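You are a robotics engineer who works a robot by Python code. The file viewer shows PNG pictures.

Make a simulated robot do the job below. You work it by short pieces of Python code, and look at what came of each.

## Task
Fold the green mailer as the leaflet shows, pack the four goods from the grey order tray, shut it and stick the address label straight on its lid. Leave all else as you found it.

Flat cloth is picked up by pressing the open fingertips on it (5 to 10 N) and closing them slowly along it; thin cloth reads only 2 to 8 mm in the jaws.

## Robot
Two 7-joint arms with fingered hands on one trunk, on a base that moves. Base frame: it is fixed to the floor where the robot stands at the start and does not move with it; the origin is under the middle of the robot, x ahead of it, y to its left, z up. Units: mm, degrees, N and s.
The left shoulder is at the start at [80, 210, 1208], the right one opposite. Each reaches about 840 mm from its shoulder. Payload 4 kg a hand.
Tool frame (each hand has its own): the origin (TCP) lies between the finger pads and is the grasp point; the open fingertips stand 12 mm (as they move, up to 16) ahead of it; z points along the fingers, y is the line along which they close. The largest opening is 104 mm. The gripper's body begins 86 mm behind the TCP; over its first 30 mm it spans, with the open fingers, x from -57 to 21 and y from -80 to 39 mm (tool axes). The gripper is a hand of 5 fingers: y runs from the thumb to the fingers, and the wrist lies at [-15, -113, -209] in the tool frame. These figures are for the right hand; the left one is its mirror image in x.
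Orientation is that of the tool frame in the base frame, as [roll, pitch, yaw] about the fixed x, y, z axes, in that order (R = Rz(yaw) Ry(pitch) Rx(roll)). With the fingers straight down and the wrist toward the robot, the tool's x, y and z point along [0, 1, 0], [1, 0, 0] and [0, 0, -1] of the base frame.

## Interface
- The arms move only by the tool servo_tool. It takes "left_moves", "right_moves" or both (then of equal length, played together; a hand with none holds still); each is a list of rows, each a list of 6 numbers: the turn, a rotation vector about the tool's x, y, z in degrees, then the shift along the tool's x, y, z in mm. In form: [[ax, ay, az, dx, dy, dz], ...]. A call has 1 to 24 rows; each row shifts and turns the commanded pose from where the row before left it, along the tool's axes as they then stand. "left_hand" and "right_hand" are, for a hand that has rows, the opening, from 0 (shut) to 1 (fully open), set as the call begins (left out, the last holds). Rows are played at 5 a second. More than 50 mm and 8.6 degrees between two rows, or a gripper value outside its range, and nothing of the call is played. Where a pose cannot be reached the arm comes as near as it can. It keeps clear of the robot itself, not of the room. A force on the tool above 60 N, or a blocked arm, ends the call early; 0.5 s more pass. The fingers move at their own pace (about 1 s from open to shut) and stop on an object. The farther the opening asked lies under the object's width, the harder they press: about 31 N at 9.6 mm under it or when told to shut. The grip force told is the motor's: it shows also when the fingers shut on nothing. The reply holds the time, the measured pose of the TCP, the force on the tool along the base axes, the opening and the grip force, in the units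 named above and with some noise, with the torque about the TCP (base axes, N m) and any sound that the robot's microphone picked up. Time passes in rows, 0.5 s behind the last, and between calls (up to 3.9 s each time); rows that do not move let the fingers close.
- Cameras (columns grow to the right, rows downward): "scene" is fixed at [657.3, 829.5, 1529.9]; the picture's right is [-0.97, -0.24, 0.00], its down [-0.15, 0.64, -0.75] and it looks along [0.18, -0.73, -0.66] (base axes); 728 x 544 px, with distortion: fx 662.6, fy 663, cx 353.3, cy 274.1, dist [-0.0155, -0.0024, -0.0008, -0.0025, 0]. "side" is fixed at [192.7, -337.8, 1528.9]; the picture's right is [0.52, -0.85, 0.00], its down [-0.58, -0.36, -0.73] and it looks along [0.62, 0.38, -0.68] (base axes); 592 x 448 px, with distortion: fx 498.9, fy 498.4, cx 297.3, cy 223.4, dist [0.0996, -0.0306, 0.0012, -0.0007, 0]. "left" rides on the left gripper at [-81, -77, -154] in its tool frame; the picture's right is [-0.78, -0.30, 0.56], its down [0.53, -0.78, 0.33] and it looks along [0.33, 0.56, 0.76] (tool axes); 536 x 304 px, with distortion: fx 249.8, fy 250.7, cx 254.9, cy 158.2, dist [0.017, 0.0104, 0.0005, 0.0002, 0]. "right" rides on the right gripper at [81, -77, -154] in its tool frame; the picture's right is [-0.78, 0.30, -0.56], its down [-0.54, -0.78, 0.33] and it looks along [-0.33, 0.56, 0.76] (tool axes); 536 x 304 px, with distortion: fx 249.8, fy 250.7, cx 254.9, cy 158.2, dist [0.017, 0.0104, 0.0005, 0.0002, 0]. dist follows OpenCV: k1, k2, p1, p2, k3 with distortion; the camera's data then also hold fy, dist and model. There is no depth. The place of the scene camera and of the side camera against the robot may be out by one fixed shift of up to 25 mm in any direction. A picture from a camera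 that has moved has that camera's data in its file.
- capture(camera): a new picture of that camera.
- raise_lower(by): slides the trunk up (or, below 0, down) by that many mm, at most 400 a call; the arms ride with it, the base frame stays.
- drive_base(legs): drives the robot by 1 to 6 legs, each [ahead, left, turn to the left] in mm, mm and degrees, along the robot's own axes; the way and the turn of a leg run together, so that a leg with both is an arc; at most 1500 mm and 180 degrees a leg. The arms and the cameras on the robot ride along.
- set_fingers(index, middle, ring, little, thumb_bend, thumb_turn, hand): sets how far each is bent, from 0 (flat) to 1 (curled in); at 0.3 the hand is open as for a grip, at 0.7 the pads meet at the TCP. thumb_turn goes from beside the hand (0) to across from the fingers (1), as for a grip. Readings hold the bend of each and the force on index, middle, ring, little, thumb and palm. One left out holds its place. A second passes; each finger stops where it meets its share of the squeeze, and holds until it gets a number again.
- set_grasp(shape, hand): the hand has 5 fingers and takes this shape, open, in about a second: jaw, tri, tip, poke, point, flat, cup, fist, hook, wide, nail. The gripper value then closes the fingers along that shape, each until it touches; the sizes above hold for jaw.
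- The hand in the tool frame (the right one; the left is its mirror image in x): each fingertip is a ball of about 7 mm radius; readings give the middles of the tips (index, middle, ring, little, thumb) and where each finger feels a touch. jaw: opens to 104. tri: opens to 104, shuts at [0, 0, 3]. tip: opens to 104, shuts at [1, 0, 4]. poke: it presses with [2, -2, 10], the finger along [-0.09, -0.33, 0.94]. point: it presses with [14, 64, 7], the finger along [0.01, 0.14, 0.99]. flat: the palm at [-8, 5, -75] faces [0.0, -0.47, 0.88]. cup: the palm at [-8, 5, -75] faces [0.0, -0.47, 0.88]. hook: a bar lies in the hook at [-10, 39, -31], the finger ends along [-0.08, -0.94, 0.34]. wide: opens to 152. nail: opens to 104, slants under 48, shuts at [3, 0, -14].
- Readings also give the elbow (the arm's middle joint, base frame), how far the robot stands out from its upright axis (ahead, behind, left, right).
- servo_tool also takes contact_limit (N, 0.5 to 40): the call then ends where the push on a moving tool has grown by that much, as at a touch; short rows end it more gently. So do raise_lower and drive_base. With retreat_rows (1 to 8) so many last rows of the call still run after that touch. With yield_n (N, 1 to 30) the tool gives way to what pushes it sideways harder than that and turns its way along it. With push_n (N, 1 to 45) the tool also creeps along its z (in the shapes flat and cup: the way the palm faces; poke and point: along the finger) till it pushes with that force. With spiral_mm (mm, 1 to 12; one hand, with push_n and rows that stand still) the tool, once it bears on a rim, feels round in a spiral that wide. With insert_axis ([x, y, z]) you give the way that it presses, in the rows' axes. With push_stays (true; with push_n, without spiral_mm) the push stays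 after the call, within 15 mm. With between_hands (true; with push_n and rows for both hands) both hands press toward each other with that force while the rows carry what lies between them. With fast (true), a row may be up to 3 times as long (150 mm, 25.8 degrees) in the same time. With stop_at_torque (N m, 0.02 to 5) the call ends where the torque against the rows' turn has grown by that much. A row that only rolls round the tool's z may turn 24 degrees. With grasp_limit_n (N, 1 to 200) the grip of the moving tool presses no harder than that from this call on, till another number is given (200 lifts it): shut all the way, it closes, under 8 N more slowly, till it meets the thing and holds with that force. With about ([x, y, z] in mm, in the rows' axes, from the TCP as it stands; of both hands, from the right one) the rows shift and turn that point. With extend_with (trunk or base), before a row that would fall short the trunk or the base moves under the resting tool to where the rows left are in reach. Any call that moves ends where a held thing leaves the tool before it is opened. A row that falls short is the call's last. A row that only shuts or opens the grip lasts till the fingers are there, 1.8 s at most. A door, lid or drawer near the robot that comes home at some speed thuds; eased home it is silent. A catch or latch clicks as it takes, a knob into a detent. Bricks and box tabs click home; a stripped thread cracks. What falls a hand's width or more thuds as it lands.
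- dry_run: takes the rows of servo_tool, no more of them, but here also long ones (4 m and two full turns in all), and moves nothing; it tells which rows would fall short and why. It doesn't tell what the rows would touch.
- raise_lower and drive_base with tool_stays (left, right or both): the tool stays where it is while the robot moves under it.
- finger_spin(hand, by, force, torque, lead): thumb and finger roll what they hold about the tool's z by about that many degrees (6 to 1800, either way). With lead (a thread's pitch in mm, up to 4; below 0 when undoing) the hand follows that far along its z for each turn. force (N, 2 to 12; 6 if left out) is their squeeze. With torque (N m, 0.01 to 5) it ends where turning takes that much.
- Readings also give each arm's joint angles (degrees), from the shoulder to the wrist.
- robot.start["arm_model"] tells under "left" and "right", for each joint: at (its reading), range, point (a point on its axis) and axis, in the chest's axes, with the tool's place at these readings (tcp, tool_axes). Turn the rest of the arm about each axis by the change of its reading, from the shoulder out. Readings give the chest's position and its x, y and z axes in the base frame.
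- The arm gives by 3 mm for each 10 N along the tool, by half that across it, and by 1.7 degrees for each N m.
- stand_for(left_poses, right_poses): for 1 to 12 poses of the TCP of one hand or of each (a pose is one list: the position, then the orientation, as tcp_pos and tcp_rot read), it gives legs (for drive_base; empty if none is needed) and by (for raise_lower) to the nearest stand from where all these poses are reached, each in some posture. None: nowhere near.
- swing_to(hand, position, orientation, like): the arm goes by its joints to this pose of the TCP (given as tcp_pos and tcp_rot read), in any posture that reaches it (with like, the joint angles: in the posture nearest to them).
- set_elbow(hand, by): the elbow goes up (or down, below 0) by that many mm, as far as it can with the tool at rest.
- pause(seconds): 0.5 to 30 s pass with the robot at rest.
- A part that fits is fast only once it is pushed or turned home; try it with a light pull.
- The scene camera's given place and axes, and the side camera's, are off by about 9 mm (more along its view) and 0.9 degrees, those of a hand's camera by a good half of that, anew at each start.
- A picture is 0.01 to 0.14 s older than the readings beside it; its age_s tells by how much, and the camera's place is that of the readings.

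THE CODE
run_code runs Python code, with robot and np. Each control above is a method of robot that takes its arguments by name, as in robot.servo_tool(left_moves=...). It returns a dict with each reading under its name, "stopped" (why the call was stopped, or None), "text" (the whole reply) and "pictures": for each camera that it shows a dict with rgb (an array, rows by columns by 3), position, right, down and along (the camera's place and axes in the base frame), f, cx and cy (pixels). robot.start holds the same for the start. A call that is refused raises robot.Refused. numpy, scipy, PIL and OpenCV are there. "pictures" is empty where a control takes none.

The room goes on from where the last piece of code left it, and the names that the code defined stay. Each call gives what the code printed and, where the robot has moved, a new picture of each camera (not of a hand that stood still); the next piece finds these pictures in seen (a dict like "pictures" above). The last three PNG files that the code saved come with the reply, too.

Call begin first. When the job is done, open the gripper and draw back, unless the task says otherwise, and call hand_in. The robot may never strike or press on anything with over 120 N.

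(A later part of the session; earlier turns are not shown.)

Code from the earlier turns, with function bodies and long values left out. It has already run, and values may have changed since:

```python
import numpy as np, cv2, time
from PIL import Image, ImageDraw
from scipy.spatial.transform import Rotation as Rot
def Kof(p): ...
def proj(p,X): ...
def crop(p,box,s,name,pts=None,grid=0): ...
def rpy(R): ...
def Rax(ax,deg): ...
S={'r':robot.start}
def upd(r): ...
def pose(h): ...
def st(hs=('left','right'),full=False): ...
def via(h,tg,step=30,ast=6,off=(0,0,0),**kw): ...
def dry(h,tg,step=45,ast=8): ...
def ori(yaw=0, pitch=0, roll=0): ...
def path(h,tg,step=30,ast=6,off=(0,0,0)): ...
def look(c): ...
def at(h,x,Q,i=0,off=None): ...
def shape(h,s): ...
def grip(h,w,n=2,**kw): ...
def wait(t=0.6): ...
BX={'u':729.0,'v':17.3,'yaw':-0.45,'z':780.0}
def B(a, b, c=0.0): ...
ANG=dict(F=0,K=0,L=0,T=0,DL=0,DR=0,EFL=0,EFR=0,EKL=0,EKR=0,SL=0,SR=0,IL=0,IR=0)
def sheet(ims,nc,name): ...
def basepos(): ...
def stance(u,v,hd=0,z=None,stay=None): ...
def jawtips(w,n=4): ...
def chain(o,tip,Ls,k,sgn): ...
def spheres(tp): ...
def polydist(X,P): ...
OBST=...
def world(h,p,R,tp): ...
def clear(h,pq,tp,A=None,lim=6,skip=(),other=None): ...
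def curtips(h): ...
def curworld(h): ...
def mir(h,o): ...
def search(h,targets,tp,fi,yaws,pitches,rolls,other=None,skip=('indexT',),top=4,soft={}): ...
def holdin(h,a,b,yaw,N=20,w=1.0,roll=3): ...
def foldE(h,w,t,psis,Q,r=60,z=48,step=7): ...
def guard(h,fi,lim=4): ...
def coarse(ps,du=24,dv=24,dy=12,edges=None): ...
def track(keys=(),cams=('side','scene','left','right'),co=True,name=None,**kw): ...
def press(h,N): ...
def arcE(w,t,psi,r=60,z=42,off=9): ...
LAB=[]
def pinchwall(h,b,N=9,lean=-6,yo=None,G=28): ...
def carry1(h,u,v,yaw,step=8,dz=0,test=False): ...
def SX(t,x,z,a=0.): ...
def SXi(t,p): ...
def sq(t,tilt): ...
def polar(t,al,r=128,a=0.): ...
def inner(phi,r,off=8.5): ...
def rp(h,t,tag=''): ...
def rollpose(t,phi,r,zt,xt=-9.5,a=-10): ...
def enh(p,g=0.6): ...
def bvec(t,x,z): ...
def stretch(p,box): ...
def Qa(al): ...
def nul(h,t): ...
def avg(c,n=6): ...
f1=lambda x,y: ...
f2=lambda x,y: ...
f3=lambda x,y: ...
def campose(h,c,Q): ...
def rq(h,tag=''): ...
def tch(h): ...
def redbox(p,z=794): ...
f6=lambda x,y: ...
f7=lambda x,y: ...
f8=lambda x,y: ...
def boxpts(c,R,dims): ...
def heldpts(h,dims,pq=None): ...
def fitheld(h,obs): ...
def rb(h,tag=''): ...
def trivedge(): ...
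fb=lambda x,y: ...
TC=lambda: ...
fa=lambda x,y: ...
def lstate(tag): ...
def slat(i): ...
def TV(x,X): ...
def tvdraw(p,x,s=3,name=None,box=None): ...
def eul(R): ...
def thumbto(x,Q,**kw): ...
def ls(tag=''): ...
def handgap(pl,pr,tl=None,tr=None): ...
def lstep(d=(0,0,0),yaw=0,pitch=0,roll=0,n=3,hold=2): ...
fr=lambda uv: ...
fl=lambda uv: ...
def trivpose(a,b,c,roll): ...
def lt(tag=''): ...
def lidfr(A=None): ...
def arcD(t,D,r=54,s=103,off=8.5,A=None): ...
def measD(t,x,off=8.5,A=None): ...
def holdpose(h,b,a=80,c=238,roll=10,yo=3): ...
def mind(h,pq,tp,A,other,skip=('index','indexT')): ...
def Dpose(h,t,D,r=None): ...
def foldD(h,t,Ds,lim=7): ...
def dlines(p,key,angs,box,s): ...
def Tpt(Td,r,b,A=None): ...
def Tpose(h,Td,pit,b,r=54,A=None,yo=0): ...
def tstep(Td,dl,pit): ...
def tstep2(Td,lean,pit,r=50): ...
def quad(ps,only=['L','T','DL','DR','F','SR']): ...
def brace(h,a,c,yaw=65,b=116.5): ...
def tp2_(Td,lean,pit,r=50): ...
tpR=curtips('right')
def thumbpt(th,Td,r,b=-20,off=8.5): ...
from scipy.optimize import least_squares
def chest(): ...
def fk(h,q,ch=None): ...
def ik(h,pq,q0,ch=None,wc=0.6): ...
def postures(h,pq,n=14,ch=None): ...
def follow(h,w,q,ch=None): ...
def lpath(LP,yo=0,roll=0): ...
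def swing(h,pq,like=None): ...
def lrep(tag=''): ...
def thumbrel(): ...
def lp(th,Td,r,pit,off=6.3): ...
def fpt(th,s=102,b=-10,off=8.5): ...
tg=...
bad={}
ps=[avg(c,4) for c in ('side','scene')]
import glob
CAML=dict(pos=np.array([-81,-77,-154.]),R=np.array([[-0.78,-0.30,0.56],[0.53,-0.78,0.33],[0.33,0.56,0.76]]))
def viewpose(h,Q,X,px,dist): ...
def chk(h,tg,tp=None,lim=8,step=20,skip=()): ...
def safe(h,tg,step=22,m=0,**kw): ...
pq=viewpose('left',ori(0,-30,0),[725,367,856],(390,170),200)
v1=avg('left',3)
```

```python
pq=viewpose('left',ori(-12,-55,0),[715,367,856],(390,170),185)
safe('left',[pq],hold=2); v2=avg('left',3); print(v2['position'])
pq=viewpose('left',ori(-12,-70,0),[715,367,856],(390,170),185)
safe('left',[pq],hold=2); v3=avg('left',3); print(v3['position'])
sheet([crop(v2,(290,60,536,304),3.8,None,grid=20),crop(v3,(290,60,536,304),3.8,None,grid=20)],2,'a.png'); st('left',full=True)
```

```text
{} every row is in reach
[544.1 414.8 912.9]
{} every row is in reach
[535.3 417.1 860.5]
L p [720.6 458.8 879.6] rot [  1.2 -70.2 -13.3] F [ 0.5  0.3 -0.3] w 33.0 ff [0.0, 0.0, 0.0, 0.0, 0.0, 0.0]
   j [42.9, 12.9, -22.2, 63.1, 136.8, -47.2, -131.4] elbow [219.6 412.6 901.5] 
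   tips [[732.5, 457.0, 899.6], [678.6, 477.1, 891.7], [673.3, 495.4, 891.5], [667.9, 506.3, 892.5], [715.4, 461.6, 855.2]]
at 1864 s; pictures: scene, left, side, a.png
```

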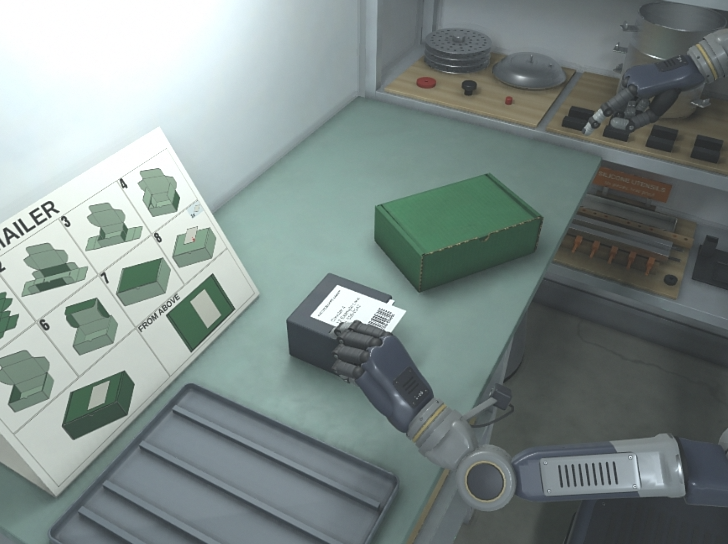

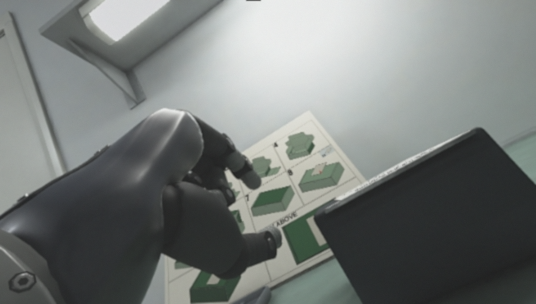

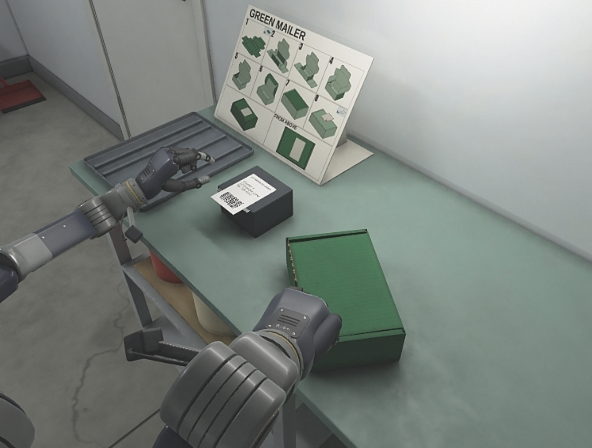

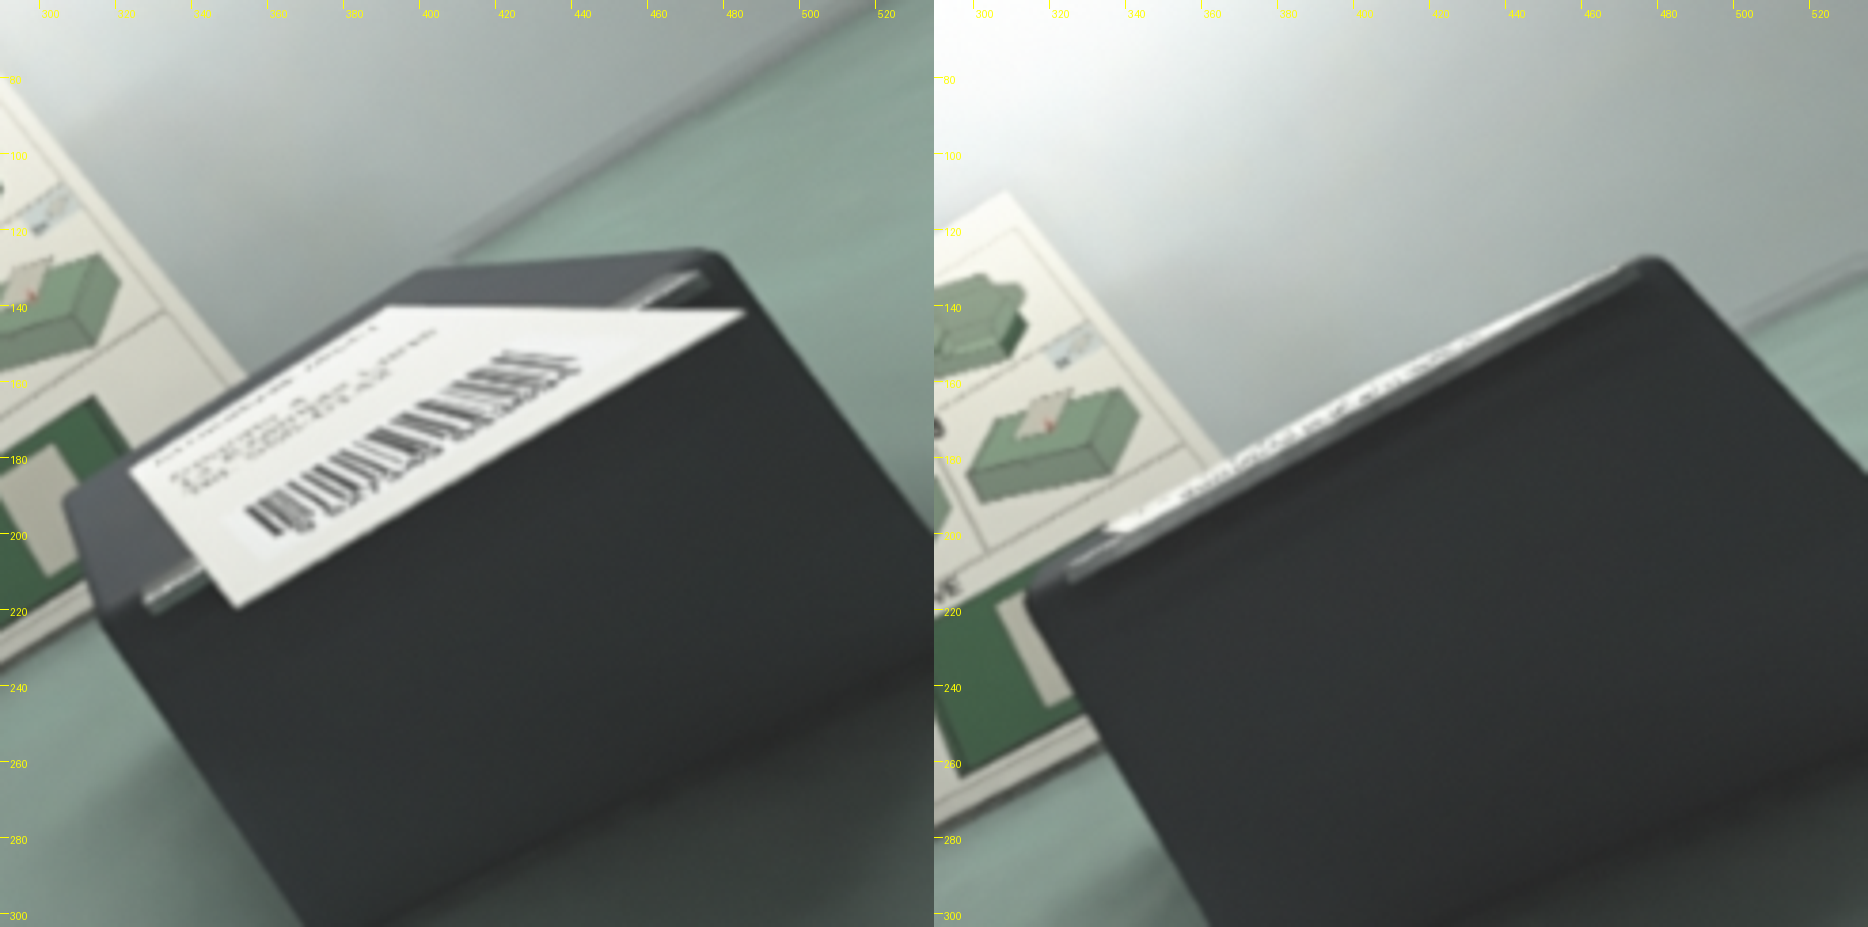

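```python
src='''
from scipy.ndimage import map_coordinates
LB=dict(p=np.array([743.,367,855.5]),R=np.eye(3),L=112.5,W=74.5)
def labc(lb=None):
    lb=lb or LB; return lb['p']+np.array([[1,-1,0],[-1,-1,0],[-1,1,0],[1,1,0]])*[lb['L']/2,lb['W']/2,0]@lb['R'].T
def edgeobs(p,Cn,rng=6,n=16,chan=None,thr=12,sign=-1,skip=()):
    im=cv2.GaussianBlur((p['rgb'].astype(np.float32).min(2) if chan is None else chan(p)),(0,0),0.6); H,Wd=im.shape; out=[]; cen=proj(p,Cn.mean(0))[0]
    for e in range(4):
        if e in skip: continue
        for t in np.linspace(.07,.93,n):
            X=Cn[e]*(1-t)+Cn[(e+1)%4]*t; uv=proj(p,np.array([X,X+(Cn[(e+1)%4]-Cn[e])*0.01])); d=uv[1]-uv[0]; d/=np.linalg.norm(d); nr=np.array([-d[1],d[0]])
            if nr@(uv[0]-cen)<0: nr=-nr
            s=np.arange(-rng,rng+.01,.25); P=uv[0]+s[:,None]*nr
            if P.min()<1 or P[:,0].max()>Wd-2 or P[:,1].max()>H-2: continue
            v=np.mean([map_coordinates(im,[P[:,1]+k*d[1],P[:,0]+k*d[0]],order=1) for k in (-1,0,1)],0); g=sign*np.gradient(v,.25); i=g.argmax()
            if g[i]<thr or i<3 or i>len(s)-4: continue
            j=slice(max(0,i-5),i+6); ww=np.clip(g[j]-0.4*g[i],0,None); out.append((e,t,uv[0]+nr*(s[j]@ww/ww.sum()),nr))
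    return out
def fitlab(ps,size=False,rngs=(7,3,2),dof=(0,1,2,3,4,5),lb=None,wts=None,**kw):
    lb=lb or LB
    for rng in rngs:
        ob=[edgeobs(p,labc(lb),rng,**kw) for p in ps]; p0,R0,L0,W0=lb['p'].copy(),lb['R'].copy(),lb['L'],lb['W']
        def mk(x):
            y=np.zeros(6); y[list(dof)]=x[:len(dof)]
            return dict(p=p0+y[:3],R=Rot.from_rotvec(np.radians(y[3:])).as_matrix()@R0,L=L0+(x[-2] if size else 0),W=W0+(x[-1] if size else 0))
        def res(x):
            C=labc(mk(x)); r=[]
            for k,(p,o) in enumerate(zip(ps,ob)):
                if not o: continue
                X=np.array([C[e]*(1-t)+C[(e+1)%4]*t for e,t,_,_ in o]); r.append(((proj(p,X)-np.array([q[2] for q in o]))*np.array([q[3] for q in o])).sum(1)*(wts[k] if wts else 1))
            return np.concatenate(r+[x*0.01])
        s=least_squares(res,np.zeros(len(dof)+2*size),loss='soft_l1',f_scale=0.4); lb.update(mk(s.x))
    print('lab',lb['p'],'rpy',rpy(lb['R']),'size',round(lb['L'],1),round(lb['W'],1),'n',[len(o) for o in ob],'med',round(float(np.median(abs(res(s.x)))),2))
    return lb
def drawq(p,Cs,box=None,s=3):
    if box is None:
        uv=proj(p,np.concatenate(Cs)); H,Wd=p['rgb'].shape[:2]; box=(max(0,int(uv[:,0].min())-20),max(0,int(uv[:,1].min())-20),min(Wd,int(uv[:,0].max())+20),min(H,int(uv[:,1].max())+20)); s=min(900/(box[2]-box[0]),700/(box[3]-box[1]))
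    im=crop(p,box,s,None); d=ImageDraw.Draw(im)
    for C,col in zip(Cs,[(255,0,0),(0,120,255),(255,200,0)]):
        for e in range(4): d.line([tuple(x) for x in (proj(p,np.linspace(C[e],C[(e+1)%4],8))+.5-box[:2])*s],fill=col,width=1)
    return im
'''
open('h21.py','w').write(src); exec(src)
fitlab([v1,v2],size=True,rngs=(12,6,3,2)); print(labc())
sc=avg('scene',1); 
lb2=dict(LB); fitlab([ps[0],ps[1]],lb=lb2,size=True)
sheet([drawq(v1,[labc()]),drawq(v2,[labc()]),drawq(v3,[labc()]),drawq(ps[1],[labc()])],2,'a.png')
def upo(yaw=0,tilt=0,roll=0):
    # palm-up pinch: z along yaw, tilted down by tilt; y down
    return Rax('z',yaw)@Rax('y',tilt)@Rax('x',roll)@np.array([[0,0,1.],[-1,0,0],[0,-1,0]])
print(np.linalg.det(upo()))
pick=(np.array([693,367,855.]),upo())
wl=[(pick[0]+[-50,0,0],upo()),pick,(pick[0]+[-30,0,50],upo()),(np.array([660,200,950.]),upo(-20,12)),(B(-42,-20,122),upo(BX['yaw'],27)),(B(-58,-20,86),upo(BX['yaw'],55))]
for q,m in postures('left',wl[0],n=16): print(q,fk('left',q)[2][3],follow('left',wl,q))
```

```text
lab [743.3 370.9 856.7] rpy [-0.1 -0.4 -0.7] size 114.2 75.7 n [62, 64] med 0.24
[[800.  332.4 857.2]
 [685.8 333.7 856.5]
 [686.7 409.4 856.3]
 [800.8 408.1 857. ]]
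lab [744.4 366.2 854.2] rpy [-2.4  0.7 -1.4] size 115.5 73.8 n [22, 62] med 0.07
1.0
[  59.8   59.3 -123.1  103.9   -8.   -55.1  -91. ] [ 305.5  609.4 1056.1] ([26, 37, 36, 43, 35, 15], array([  -8.1,   78.3,  -90.1,   49.7,   81.9,  -84.2, -156.5]))
[ 71.3 -15.1 -64.1 103.9  -2.4 -45.  166. ] [143.7 296.6 912.3] ([22, 0, 6, 5, 0, -43], array([ 107. ,  -66. , -101.3,   69.3,  -65.3,  -81.7,  151.9]))
[ -15.8   -5.2   10.   103.9   -5.5  -46.1 -172. ] [142.  382.2 902.8] ([5, 0, 0, 25, 27, 15], array([  -8.2,   76.3,  -85.8,   49.7,   77.6,  -86.2, -156.9]))
[ -83.   -16.    64.9  103.9   -7.7  -47.8 -152. ] [158.8 460.5 913.6] ([19, -10, 0, 0, 7, 13], array([  -9.5,   70. ,  -71.4,   49.7,   63.7,  -92.3, -159. ]))
at 1864 s; pictures: a.png
```

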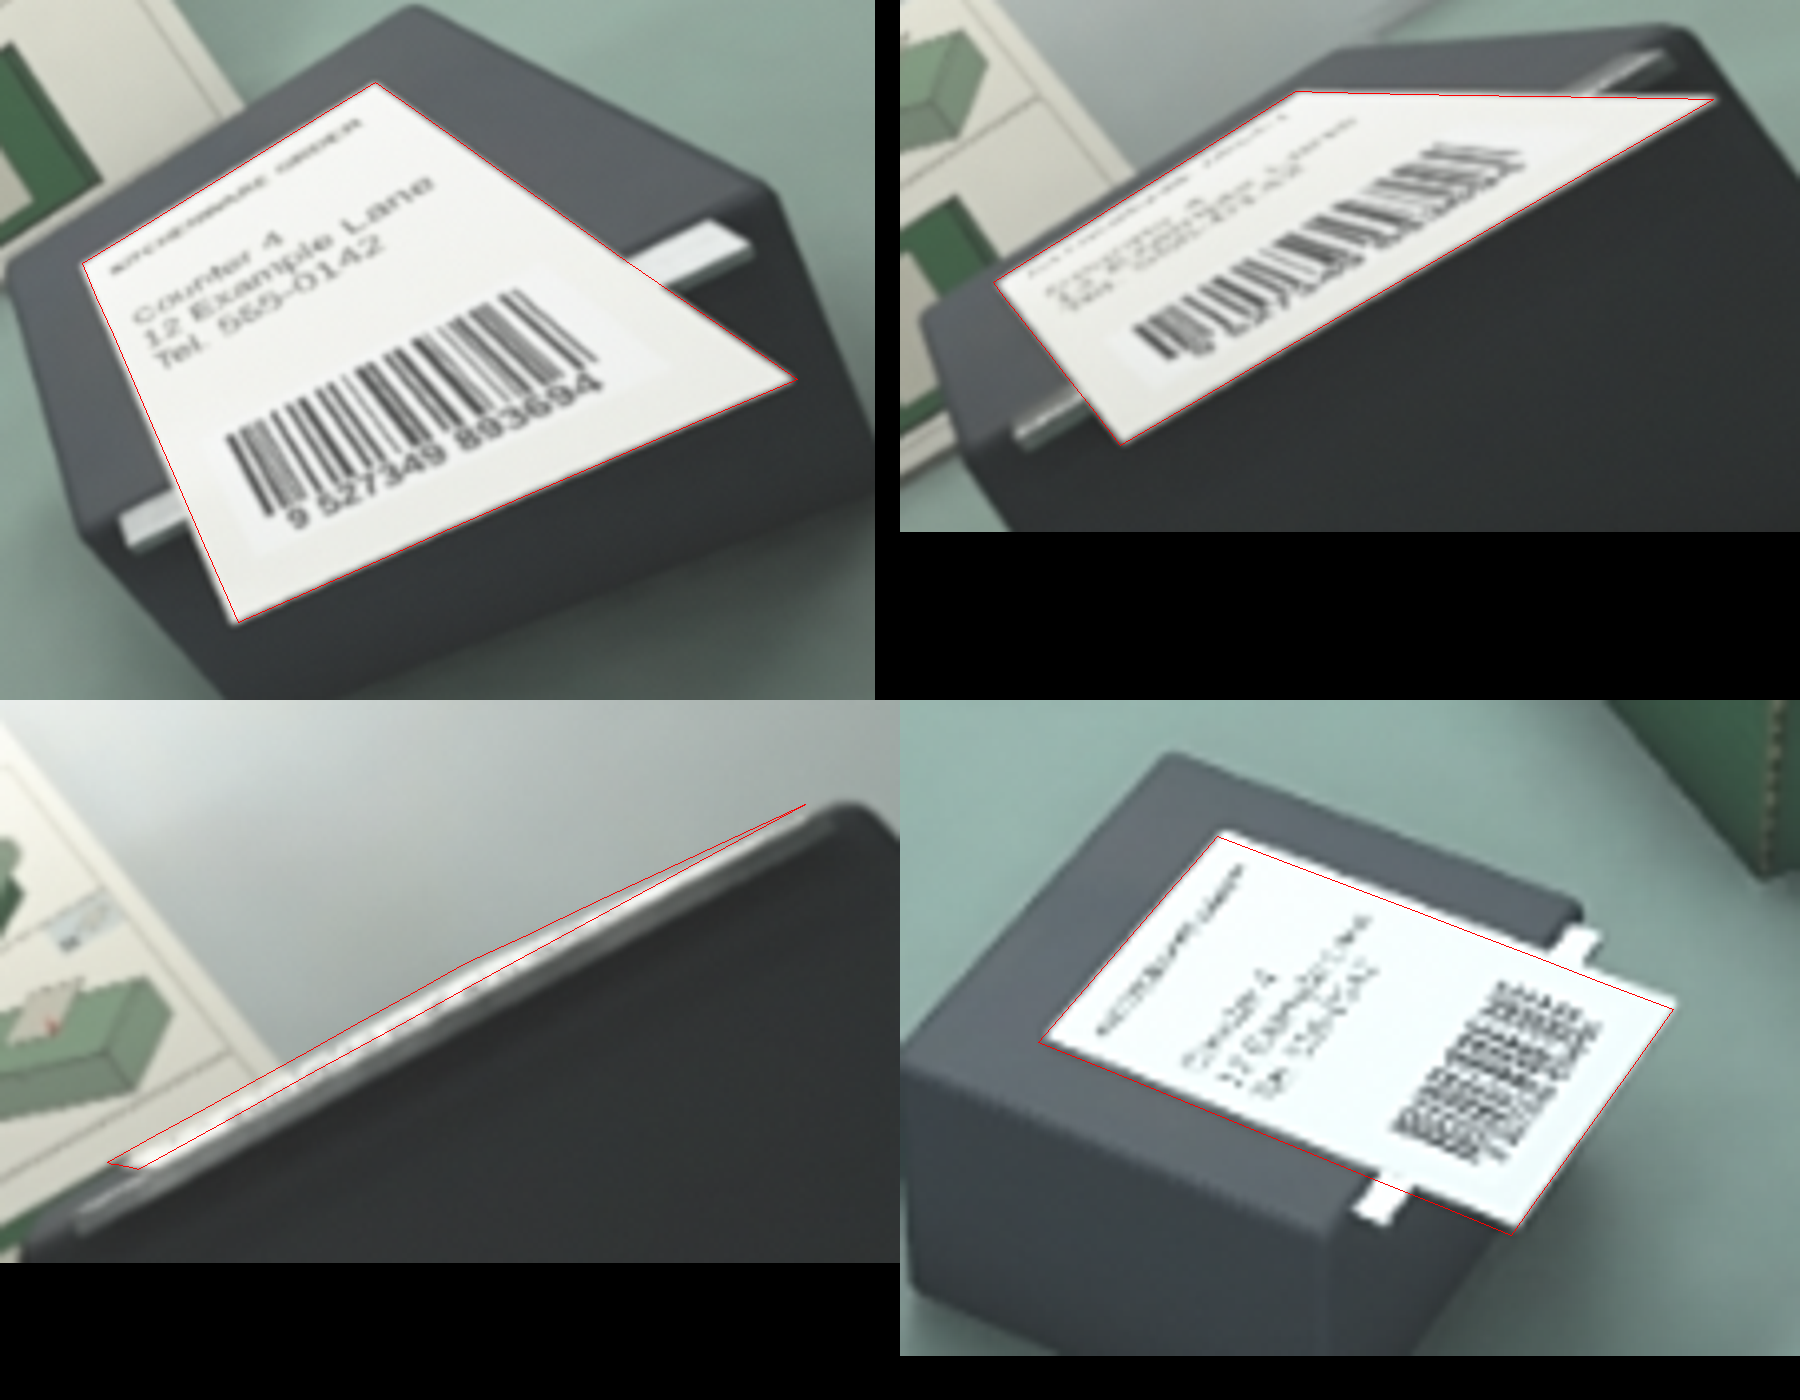

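```python
def quadfit(p,c0,sign,chan,rng=2.5):
    im=cv2.GaussianBlur(chan(p),(0,0),0.5); c=np.array(c0,float)
    for it in range(3):
        Ls=[]
        for e in range(4):
            a,b=c[e],c[(e+1)%4]; d=(b-a)/np.linalg.norm(b-a); nr=np.array([-d[1],d[0]]); nr*=np.sign(nr@(a-c.mean(0))); P=[]
            for t in np.linspace(.15,.85,14):
                s=np.arange(-rng,rng+.01,.1); X=a+(b-a)*t+s[:,None]*nr; g=sign*np.gradient(map_coordinates(im,[X[:,1],X[:,0]],order=3)); ww=np.clip(g-0.3*g.max(),0,None); P.append(a+(b-a)*t+nr*(s@ww/ww.sum()))
            P=np.array(P); m=P.mean(0); n=np.linalg.svd(P-m)[2][1]; Ls.append([n[0],n[1],-n@m])
        c=np.array([(lambda x:x[:2]/x[2])(np.cross(Ls[e-1],Ls[e])) for e in range(4)])
    return c
und=lambda p,c:cv2.undistortPoints(np.array(c).reshape(-1,1,2),Kof(p),np.array(p['dist'],float)).reshape(-1,2)
ch=lambda p:p['rgb'].astype(np.float32).mean(2)
for p,o,i in ((ps[1],(np.array([[1197,443],[1354,302],[1430,424],[1283,569]])-[800,0])/3.4+[49.5,184.5],(np.array([[1277,396],[1326,354],[1383,443],[1337,488]])-[800,0])/3.4+[49.5,184.5]),
              (v1,np.array([[873,440],[1043,318],[1122,436],[943,553]])/3.4-.5,np.array([[950,405],[1005,367],[1062,454],[1005,492]])/3.4-.5),
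              (ps[0],np.array([[125,450],[362,597],[277,802],[48,651]])/8+[269.5,69.5],np.array([[213,540],[288,585],[228,735],[155,688]])/8+[269.5,69.5])):
    O=quadfit(p,o,1,ch); I=quadfit(p,i,-1,ch)
    H=cv2.getPerspectiveTransform(und(p,O).astype(np.float32),np.float32([[-119.3,78.3],[119.3,78.3],[119.3,-78.3],[-119.3,-78.3]]))
    X=cv2.perspectiveTransform(und(p,I).reshape(-1,1,2),H).reshape(-1,2); print(X.round(1).tolist(),'centre (right, back)',X.mean(0))
c,C=chest(); b0=basepos()
for yawB in (-35,-15):
  for bu,bv,bz in ((113,158,1200),(150,80,1200),(150,80,1280),(150,20,1250),(170,60,1330)):
    chs=(c+[bu-b0[0],bv-b0[1],bz-b0[3]],C); M=Rax('z',yawB); c0=np.array([712,70,780.])
    wl=[(c0+M@[-42,-20,122],upo(yawB,27)),(c0+M@[-56,-20,100],upo(yawB,42)),(c0+M@[-58,-20,86],upo(yawB,55))]
    q,e,m=ik('left',wl[0],np.array([0,70,-90,70,50,-70,-130.]),chs)
    pr=at('right',c0+M@[50,-20,85],ori(45,-10,10)); qr,er,mr=ik('right',pr,np.array([20,40,-20,60,50,-80,-50.]),chs)
    print(yawB,(bu,bv,bz),follow('left',wl,q,chs),'R',round(er),round(mr))
```

```text
[[-17.1, 55.9], [57.0, 56.0], [56.7, -56.8], [-17.3, -56.7]] centre (right, back) [19.8 -0.4]
[[-17.6, 57.1], [57.5, 56.8], [57.5, -57.5], [-17.7, -57.9]] centre (right, back) [19.9 -0.4]
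[[-16.7, 55.6], [57.1, 55.7], [56.7, -56.4], [-17.2, -56.6]] centre (right, back) [20.  -0.4]
-35 (113, 158, 1200) ([35, 25, 15], array([  -7.9,   78.7,  -91.1,   49.9,   82.8,  -83.8, -156.9])) R 0 39
-35 (150, 80, 1200) ([37, 29, 21], array([   9.8,   80. ,  -97.3,   73.3,   83.4,  -82. , -150.6])) R 0 41
-35 (150, 80, 1280) ([38, 28, 19], array([   7.9,   70.4,  -99.9,   66.2,   76.4,  -75.3, -153.3])) R 0 50
-35 (150, 20, 1250) ([32, 24, 17], array([  19.4,   75.2, -102.5,   76.1,   79. ,  -76.5, -155.5])) R 0 51
-35 (170, 60, 1330) ([34, 28, 19], array([  11.4,   64.3, -103.5,   67.1,   71.1,  -70.6, -153. ])) R 0 56
-15 (113, 158, 1200) ([42, 37, 30], array([ -14.5,   77.3,  -86.2,   42.9,   79.9,  -84.8, -137.8])) R 0 41
-15 (150, 80, 1200) ([41, 37, 32], array([   4.3,   78.3,  -94.2,   69.2,   82. ,  -83.3, -129.4])) R 0 43
-15 (150, 80, 1280) ([46, 42, 37], array([   2.3,   67.3,  -93.6,   61.9,   72.8,  -77.9, -133. ])) R 0 52
-15 (150, 20, 1250) ([45, 42, 36], array([  14.3,   72.2,  -97.8,   73.2,   76.3,  -79.1, -133.8])) R 0 53
-15 (170, 60, 1330) ([46, 45, 39], array([   6. ,   60. ,  -94.9,   63.3,   65.9,  -74.4, -133.2])) R 0 56
at 1864 s; pictures: none, as the robot has not moved
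```

```python
safe('left',[(np.array([670,450,950.]),ori(-12,-45,0)),(np.array([560,400,1080.]),ori(0,-30,0))])
upd(robot.raise_lower(by=60))
pq=(np.array([560,370,1080.]),upo(0,10))
q,e,m=ik('left',pq,np.array([60,59,-123,104,-8,-55,-91.])); print(q,e,m,fk('left',q)[2][3])
swing('left',pq,q); st('left',full=True)
stance(145,110,0,z=1260)
st(full=True)
```

```text
{} every row is in reach
[  62.9   84.9  -98.1  135.8   38.7  -77.1 -101.1] 0.0016514982238123176 11.224748945474317 [ 305.9  647.9 1235.4]
None
L p [ 560.9  371.1 1080.2] rot [ -0.6  80.1 179.2] F [0.2 0.7 0.6] w 33.0 ff [0.0, 0.1, 0.0, 0.0, 0.0, 0.0]
   j [63.3, 84.9, -98.6, 136.3, 38.0, -76.9, -101.0] elbow [ 306.2  646.8 1237.1] 
   tips [[561.4, 370.2, 1056.9], [515.9, 362.1, 1092.0], [508.1, 345.5, 1096.7], [501.0, 336.0, 1099.6], [568.1, 369.6, 1104.2]]
base [ 139.4  113.4    0.4 1258.8]
L p [ 591.5  319.9 1080.6] rot [ -0.   80.1 179.8] F [ 0.  -0.4 -0.1] w 33.0 ff [0.0, 0.1, 0.1, 0.0, 0.1, 0.0]
   j [63.3, 84.9, -98.4, 136.3, 38.2, -77.0, -101.0] elbow [ 337.3  599.7 1239. ] 
   tips [[592.0, 319.0, 1057.3], [546.5, 310.9, 1092.4], [538.7, 294.3, 1097.1], [531.6, 284.8, 1100.1], [598.7, 318.5, 1104.6]]
R p [ 528.7  -93.7 1061.7] rot [ -0.  -14.8  25. ] F [ 0.7 -1.2  0.3] w 0.0 ff [0.0, 0.1, 0.0, 0.0, 0.1, 0.1]
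   j [47.0, 14.6, -22.7, 137.1, 42.4, -103.4, -19.3] elbow [ 254.  -146.   968.8] 
   tips [[577.0, -56.1, 1077.6], [513.4, -111.6, 1116.1], [517.0, -126.6, 1119.2], [520.5, -138.6, 1124.5], [541.8, -67.0, 1095.3]]
at 1873 s; pictures: scene, right, left, side
```

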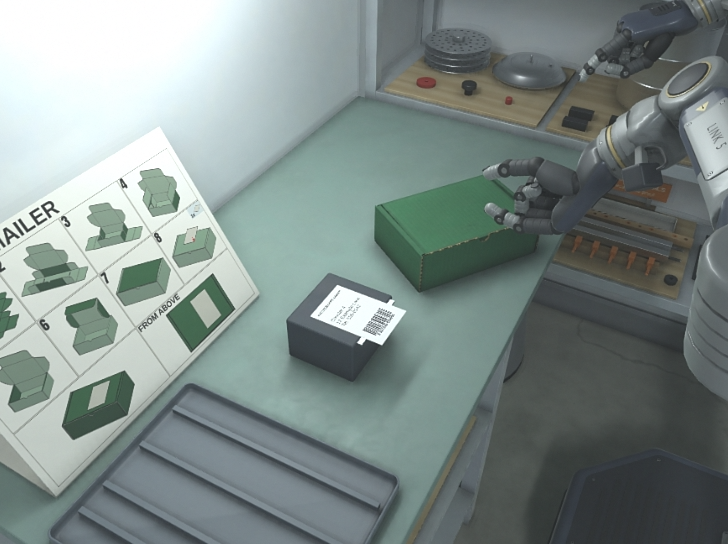

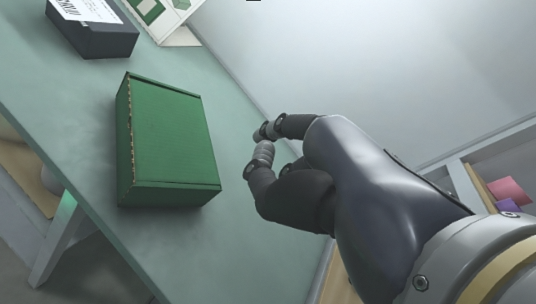

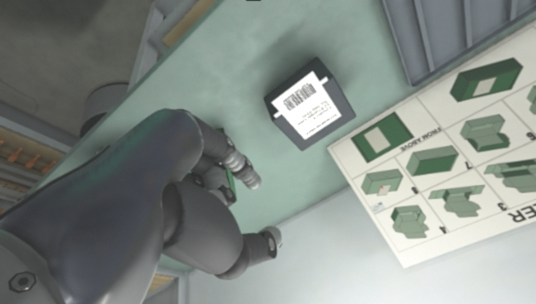

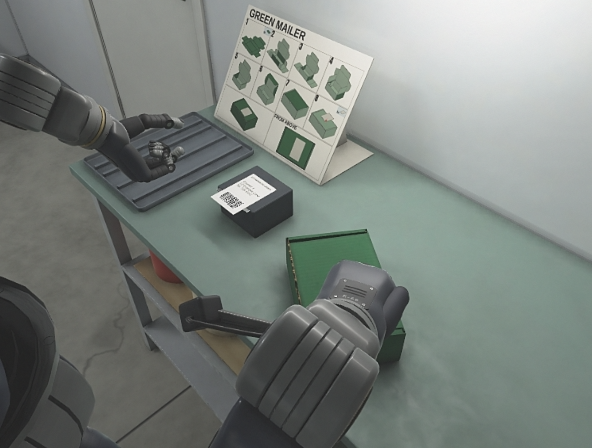

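```python
def mtips(h,n=4):
    a=[]
    for i in range(n): wait(0.5); a.append(S['r'][h+'_fingertips'])
    return np.mean(a,0)
for wv in (0.15,0.06,0):
    grip('left',wv,5,grasp_limit_n=10); t=mtips('left',3); print(wv,S['r']['left_gripper_width'],t[0],t[4],t[1],S['r']['left_finger forces'],S['r']['left_bend'])
pa=look('left'); pb=look('side'); pc=look('scene')
X=pose('left')[0]
def around(p,X,r,s):
    u,v=proj(p,X)[0]; return crop(p,(int(u-r),int(v-r),int(u+r),int(v+r)),s,None)
sheet([around(pa,X,60,5),around(pb,X,40,7.5),around(pc,X,50,6)],3,'a.png')
grip('left',0.25,4); t=mtips('left',2); print(t)
```

```text
0.15 13.6 [ 0.1 15.2  5. ] [  0.  -16.2   2.9] [  9.1  -3.9 -46.3] [0.0, 0.0, 0.1, 0.0, 0.0, 0.1] [0.63, 0.93, 0.95, 0.96, 0.65, 1.0]
0.06 6.6 [-2.  10.9  3.4] [  0.6 -11.6   3.1] [  9.1  -3.9 -46.3] [0.1, 0.0, 0.1, 0.0, 0.0, 0.1] [0.67, 0.93, 0.95, 0.96, 0.67, 1.0]
0 0.0 [-5.6  4.   3.5] [-0.3 -4.9  3.6] [  8.8  -2.2 -59.4] [0.0, 0.0, 0.1, 0.0, 0.0, 0.0] [0.7, 1.0, 1.0, 1.0, 0.7, 1.0]
[[ -0.7  19.7   4.1]
 [  8.8  -2.6 -47.3]
 [ 24.7  -7.3 -54.3]
 [ 35.7  -8.5 -61.8]
 [ -0.3 -20.6   3.3]]
at 1886 s; pictures: scene, left, side, a.png
```

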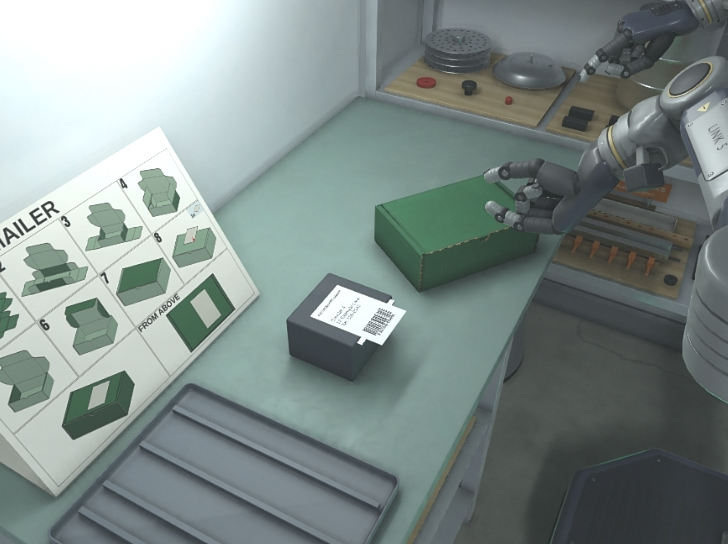

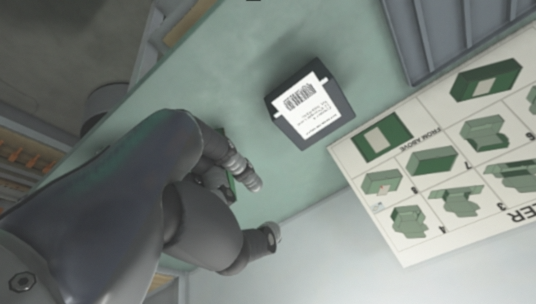

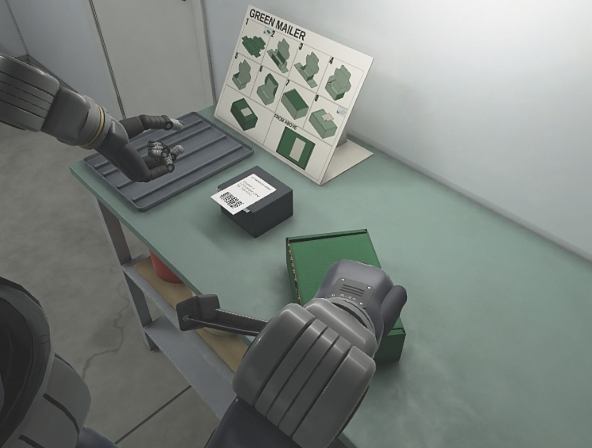

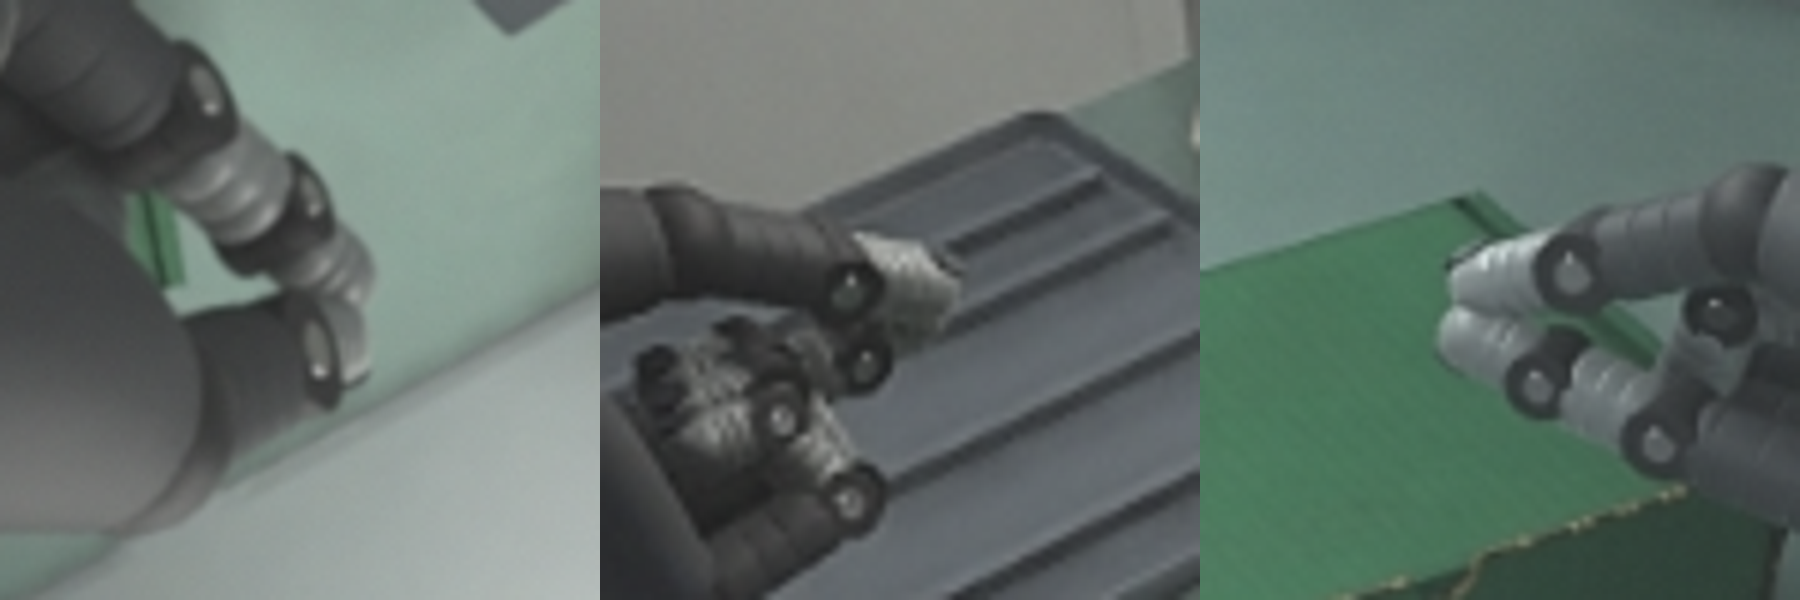

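```python
shape('left','tri')
for wv in (0.2,0.08,0.03,0):
    grip('left',wv,6,grasp_limit_n=7); t=mtips('left',3); print(wv,S['r']['left_gripper_width'],'I',t[0],'M',t[1],'T',t[4],'R',t[2],S['r']['left_finger_force'],S['r']['left_bend'])
pa=look('left'); pb=look('side'); pc=look('scene')
sheet([around(pa,X,60,5),around(pb,X,40,7.5),around(pc,X,50,6)],3,'a.png')
grip('left',0.25,4); t=mtips('left',2); print(t)
```

```text
0.2 21.4 I [-9.2 16.4  3.1] M [ 8.9 18.1  4.8] T [  0.  -17.7   3.1] R [ 24.7  -7.3 -54.3] 0.0 [0.62, 0.62, 0.95, 0.96, 0.62, 1.0]
0.08 7.4 I [-8.7 12.3  4.4] M [ 9.3 11.2  3.6] T [ -0.1 -11.4   3.1] R [ 24.7  -7.3 -54.3] 0.0 [0.66, 0.66, 0.95, 0.96, 0.67, 1.0]
0.03 1.7 I [-8.7  8.9  4. ] M [8.4 8.8 3.8] T [  0.6 -10.1   3.2] R [ 24.7  -7.3 -54.3] 0.0 [0.68, 0.69, 0.95, 0.96, 0.7, 1.0]
0 0.0 I [-8.8  3.7  3.7] M [8.6 3.7 4.1] T [ 0.  -2.9  2.4] R [ 25.6  -5.2 -66.3] 6.5 [0.71, 0.71, 1.0, 1.0, 0.7, 1.0]
[[ -8.5  20.5   3.8]
 [  9.7  20.3   4.5]
 [ 25.1  -6.6 -54.8]
 [ 35.9  -7.6 -62.3]
 [ -0.4 -21.5   2.2]]
at 1904 s; pictures: scene, side, a.png
```

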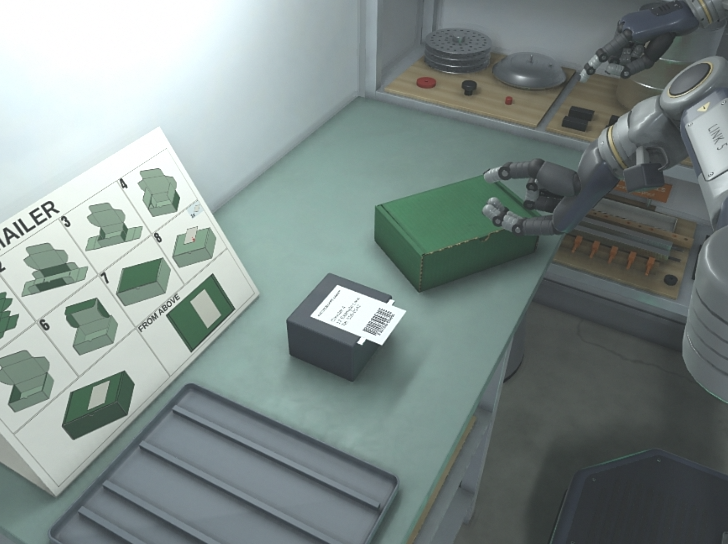

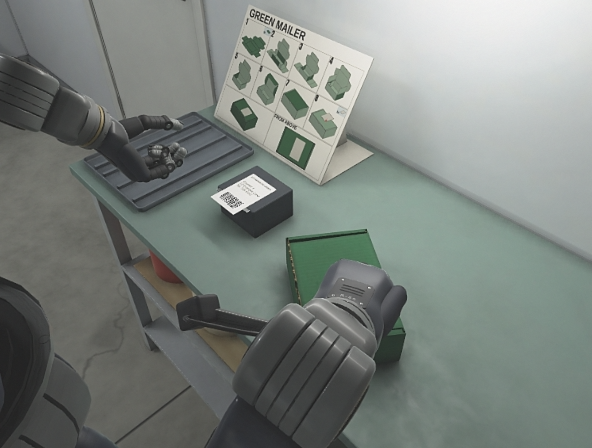

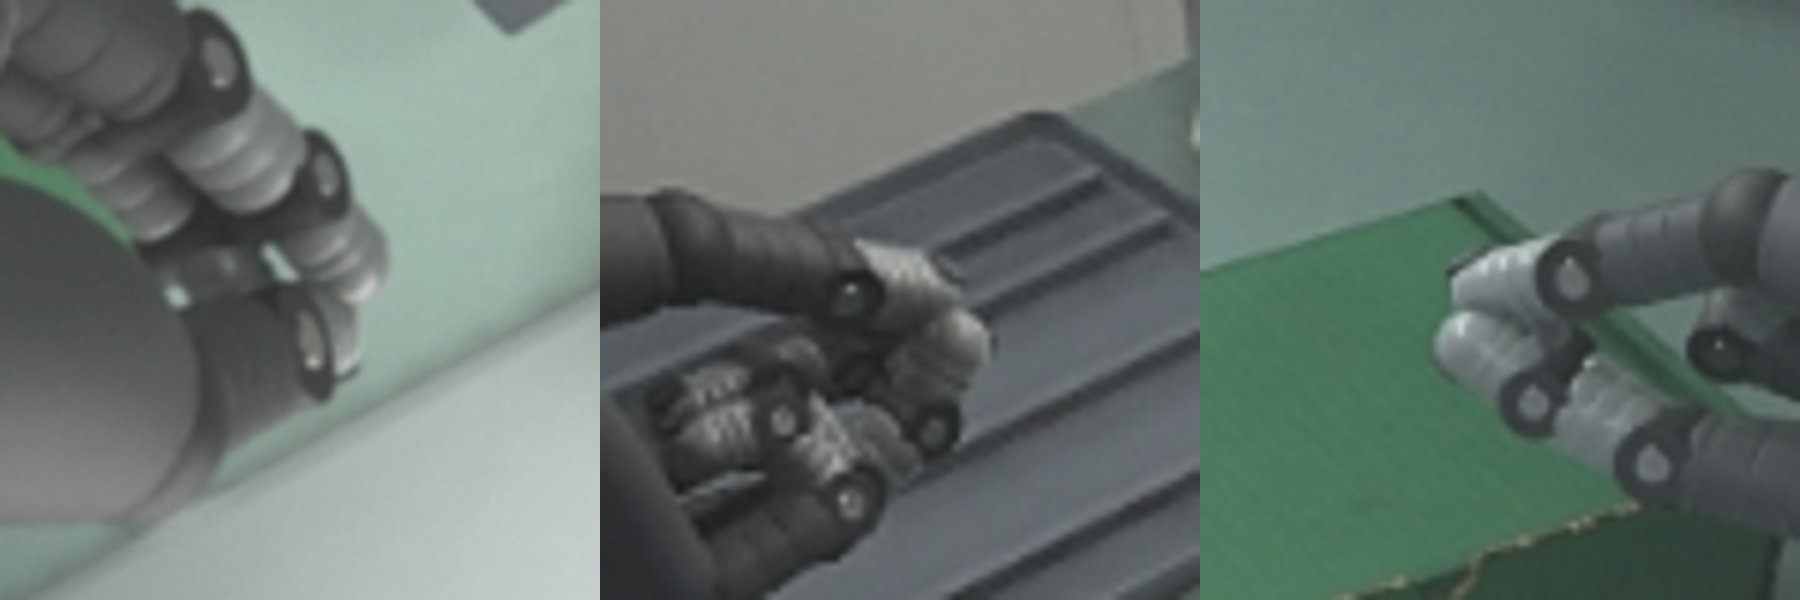

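```python
OBST['label']=([686,332,855],[801,410,858]); OBST['printer']=([714,310,778],[832,428,856])
Qp=upo(-0.5,0)
safe('left',[(np.array([620,365,950.]),upo(0,5)),(np.array([645,371.5,856.]),Qp),(np.array([668,371.5,856.]),Qp)],hold=2)
st('left',full=True)
pa=avg('left',2); pb=avg('side',2); pc=avg('scene',2)
lb3=dict(LB); fitlab([pa],lb=lb3,dof=(0,1,2,5))
X=np.array([690,371,856.])
sheet([drawq(pa,[labc(),labc(lb3)],(170,90,420,304),3.2),around(pb,X,45,8),around(pc,X,60,6)],2,'a.png')
```

```text
{} every row is in reach
L p [670.7 371.5 854.6] rot [  63.4   89.8 -116.7] F [-0.4  0.7  0. ] w 26.0 ff [0.0, 0.0, 0.0, 0.0, 0.0, 0.0]
   j [72.0, 53.8, -128.5, 94.4, -18.7, -40.0, -90.3] elbow [ 281.1  568.5 1092.8] 
   tips [[674.5, 380.0, 834.1], [675.1, 361.8, 834.3], [615.9, 346.6, 861.4], [608.3, 335.8, 862.4], [672.9, 372.0, 876.1]]
lab [742.2 368.3 857.3] rpy [-0.1 -0.4 -0.2] size 114.2 75.7 n [52] med 0.06
at 1907 s; pictures: scene, left, side, a.png
```

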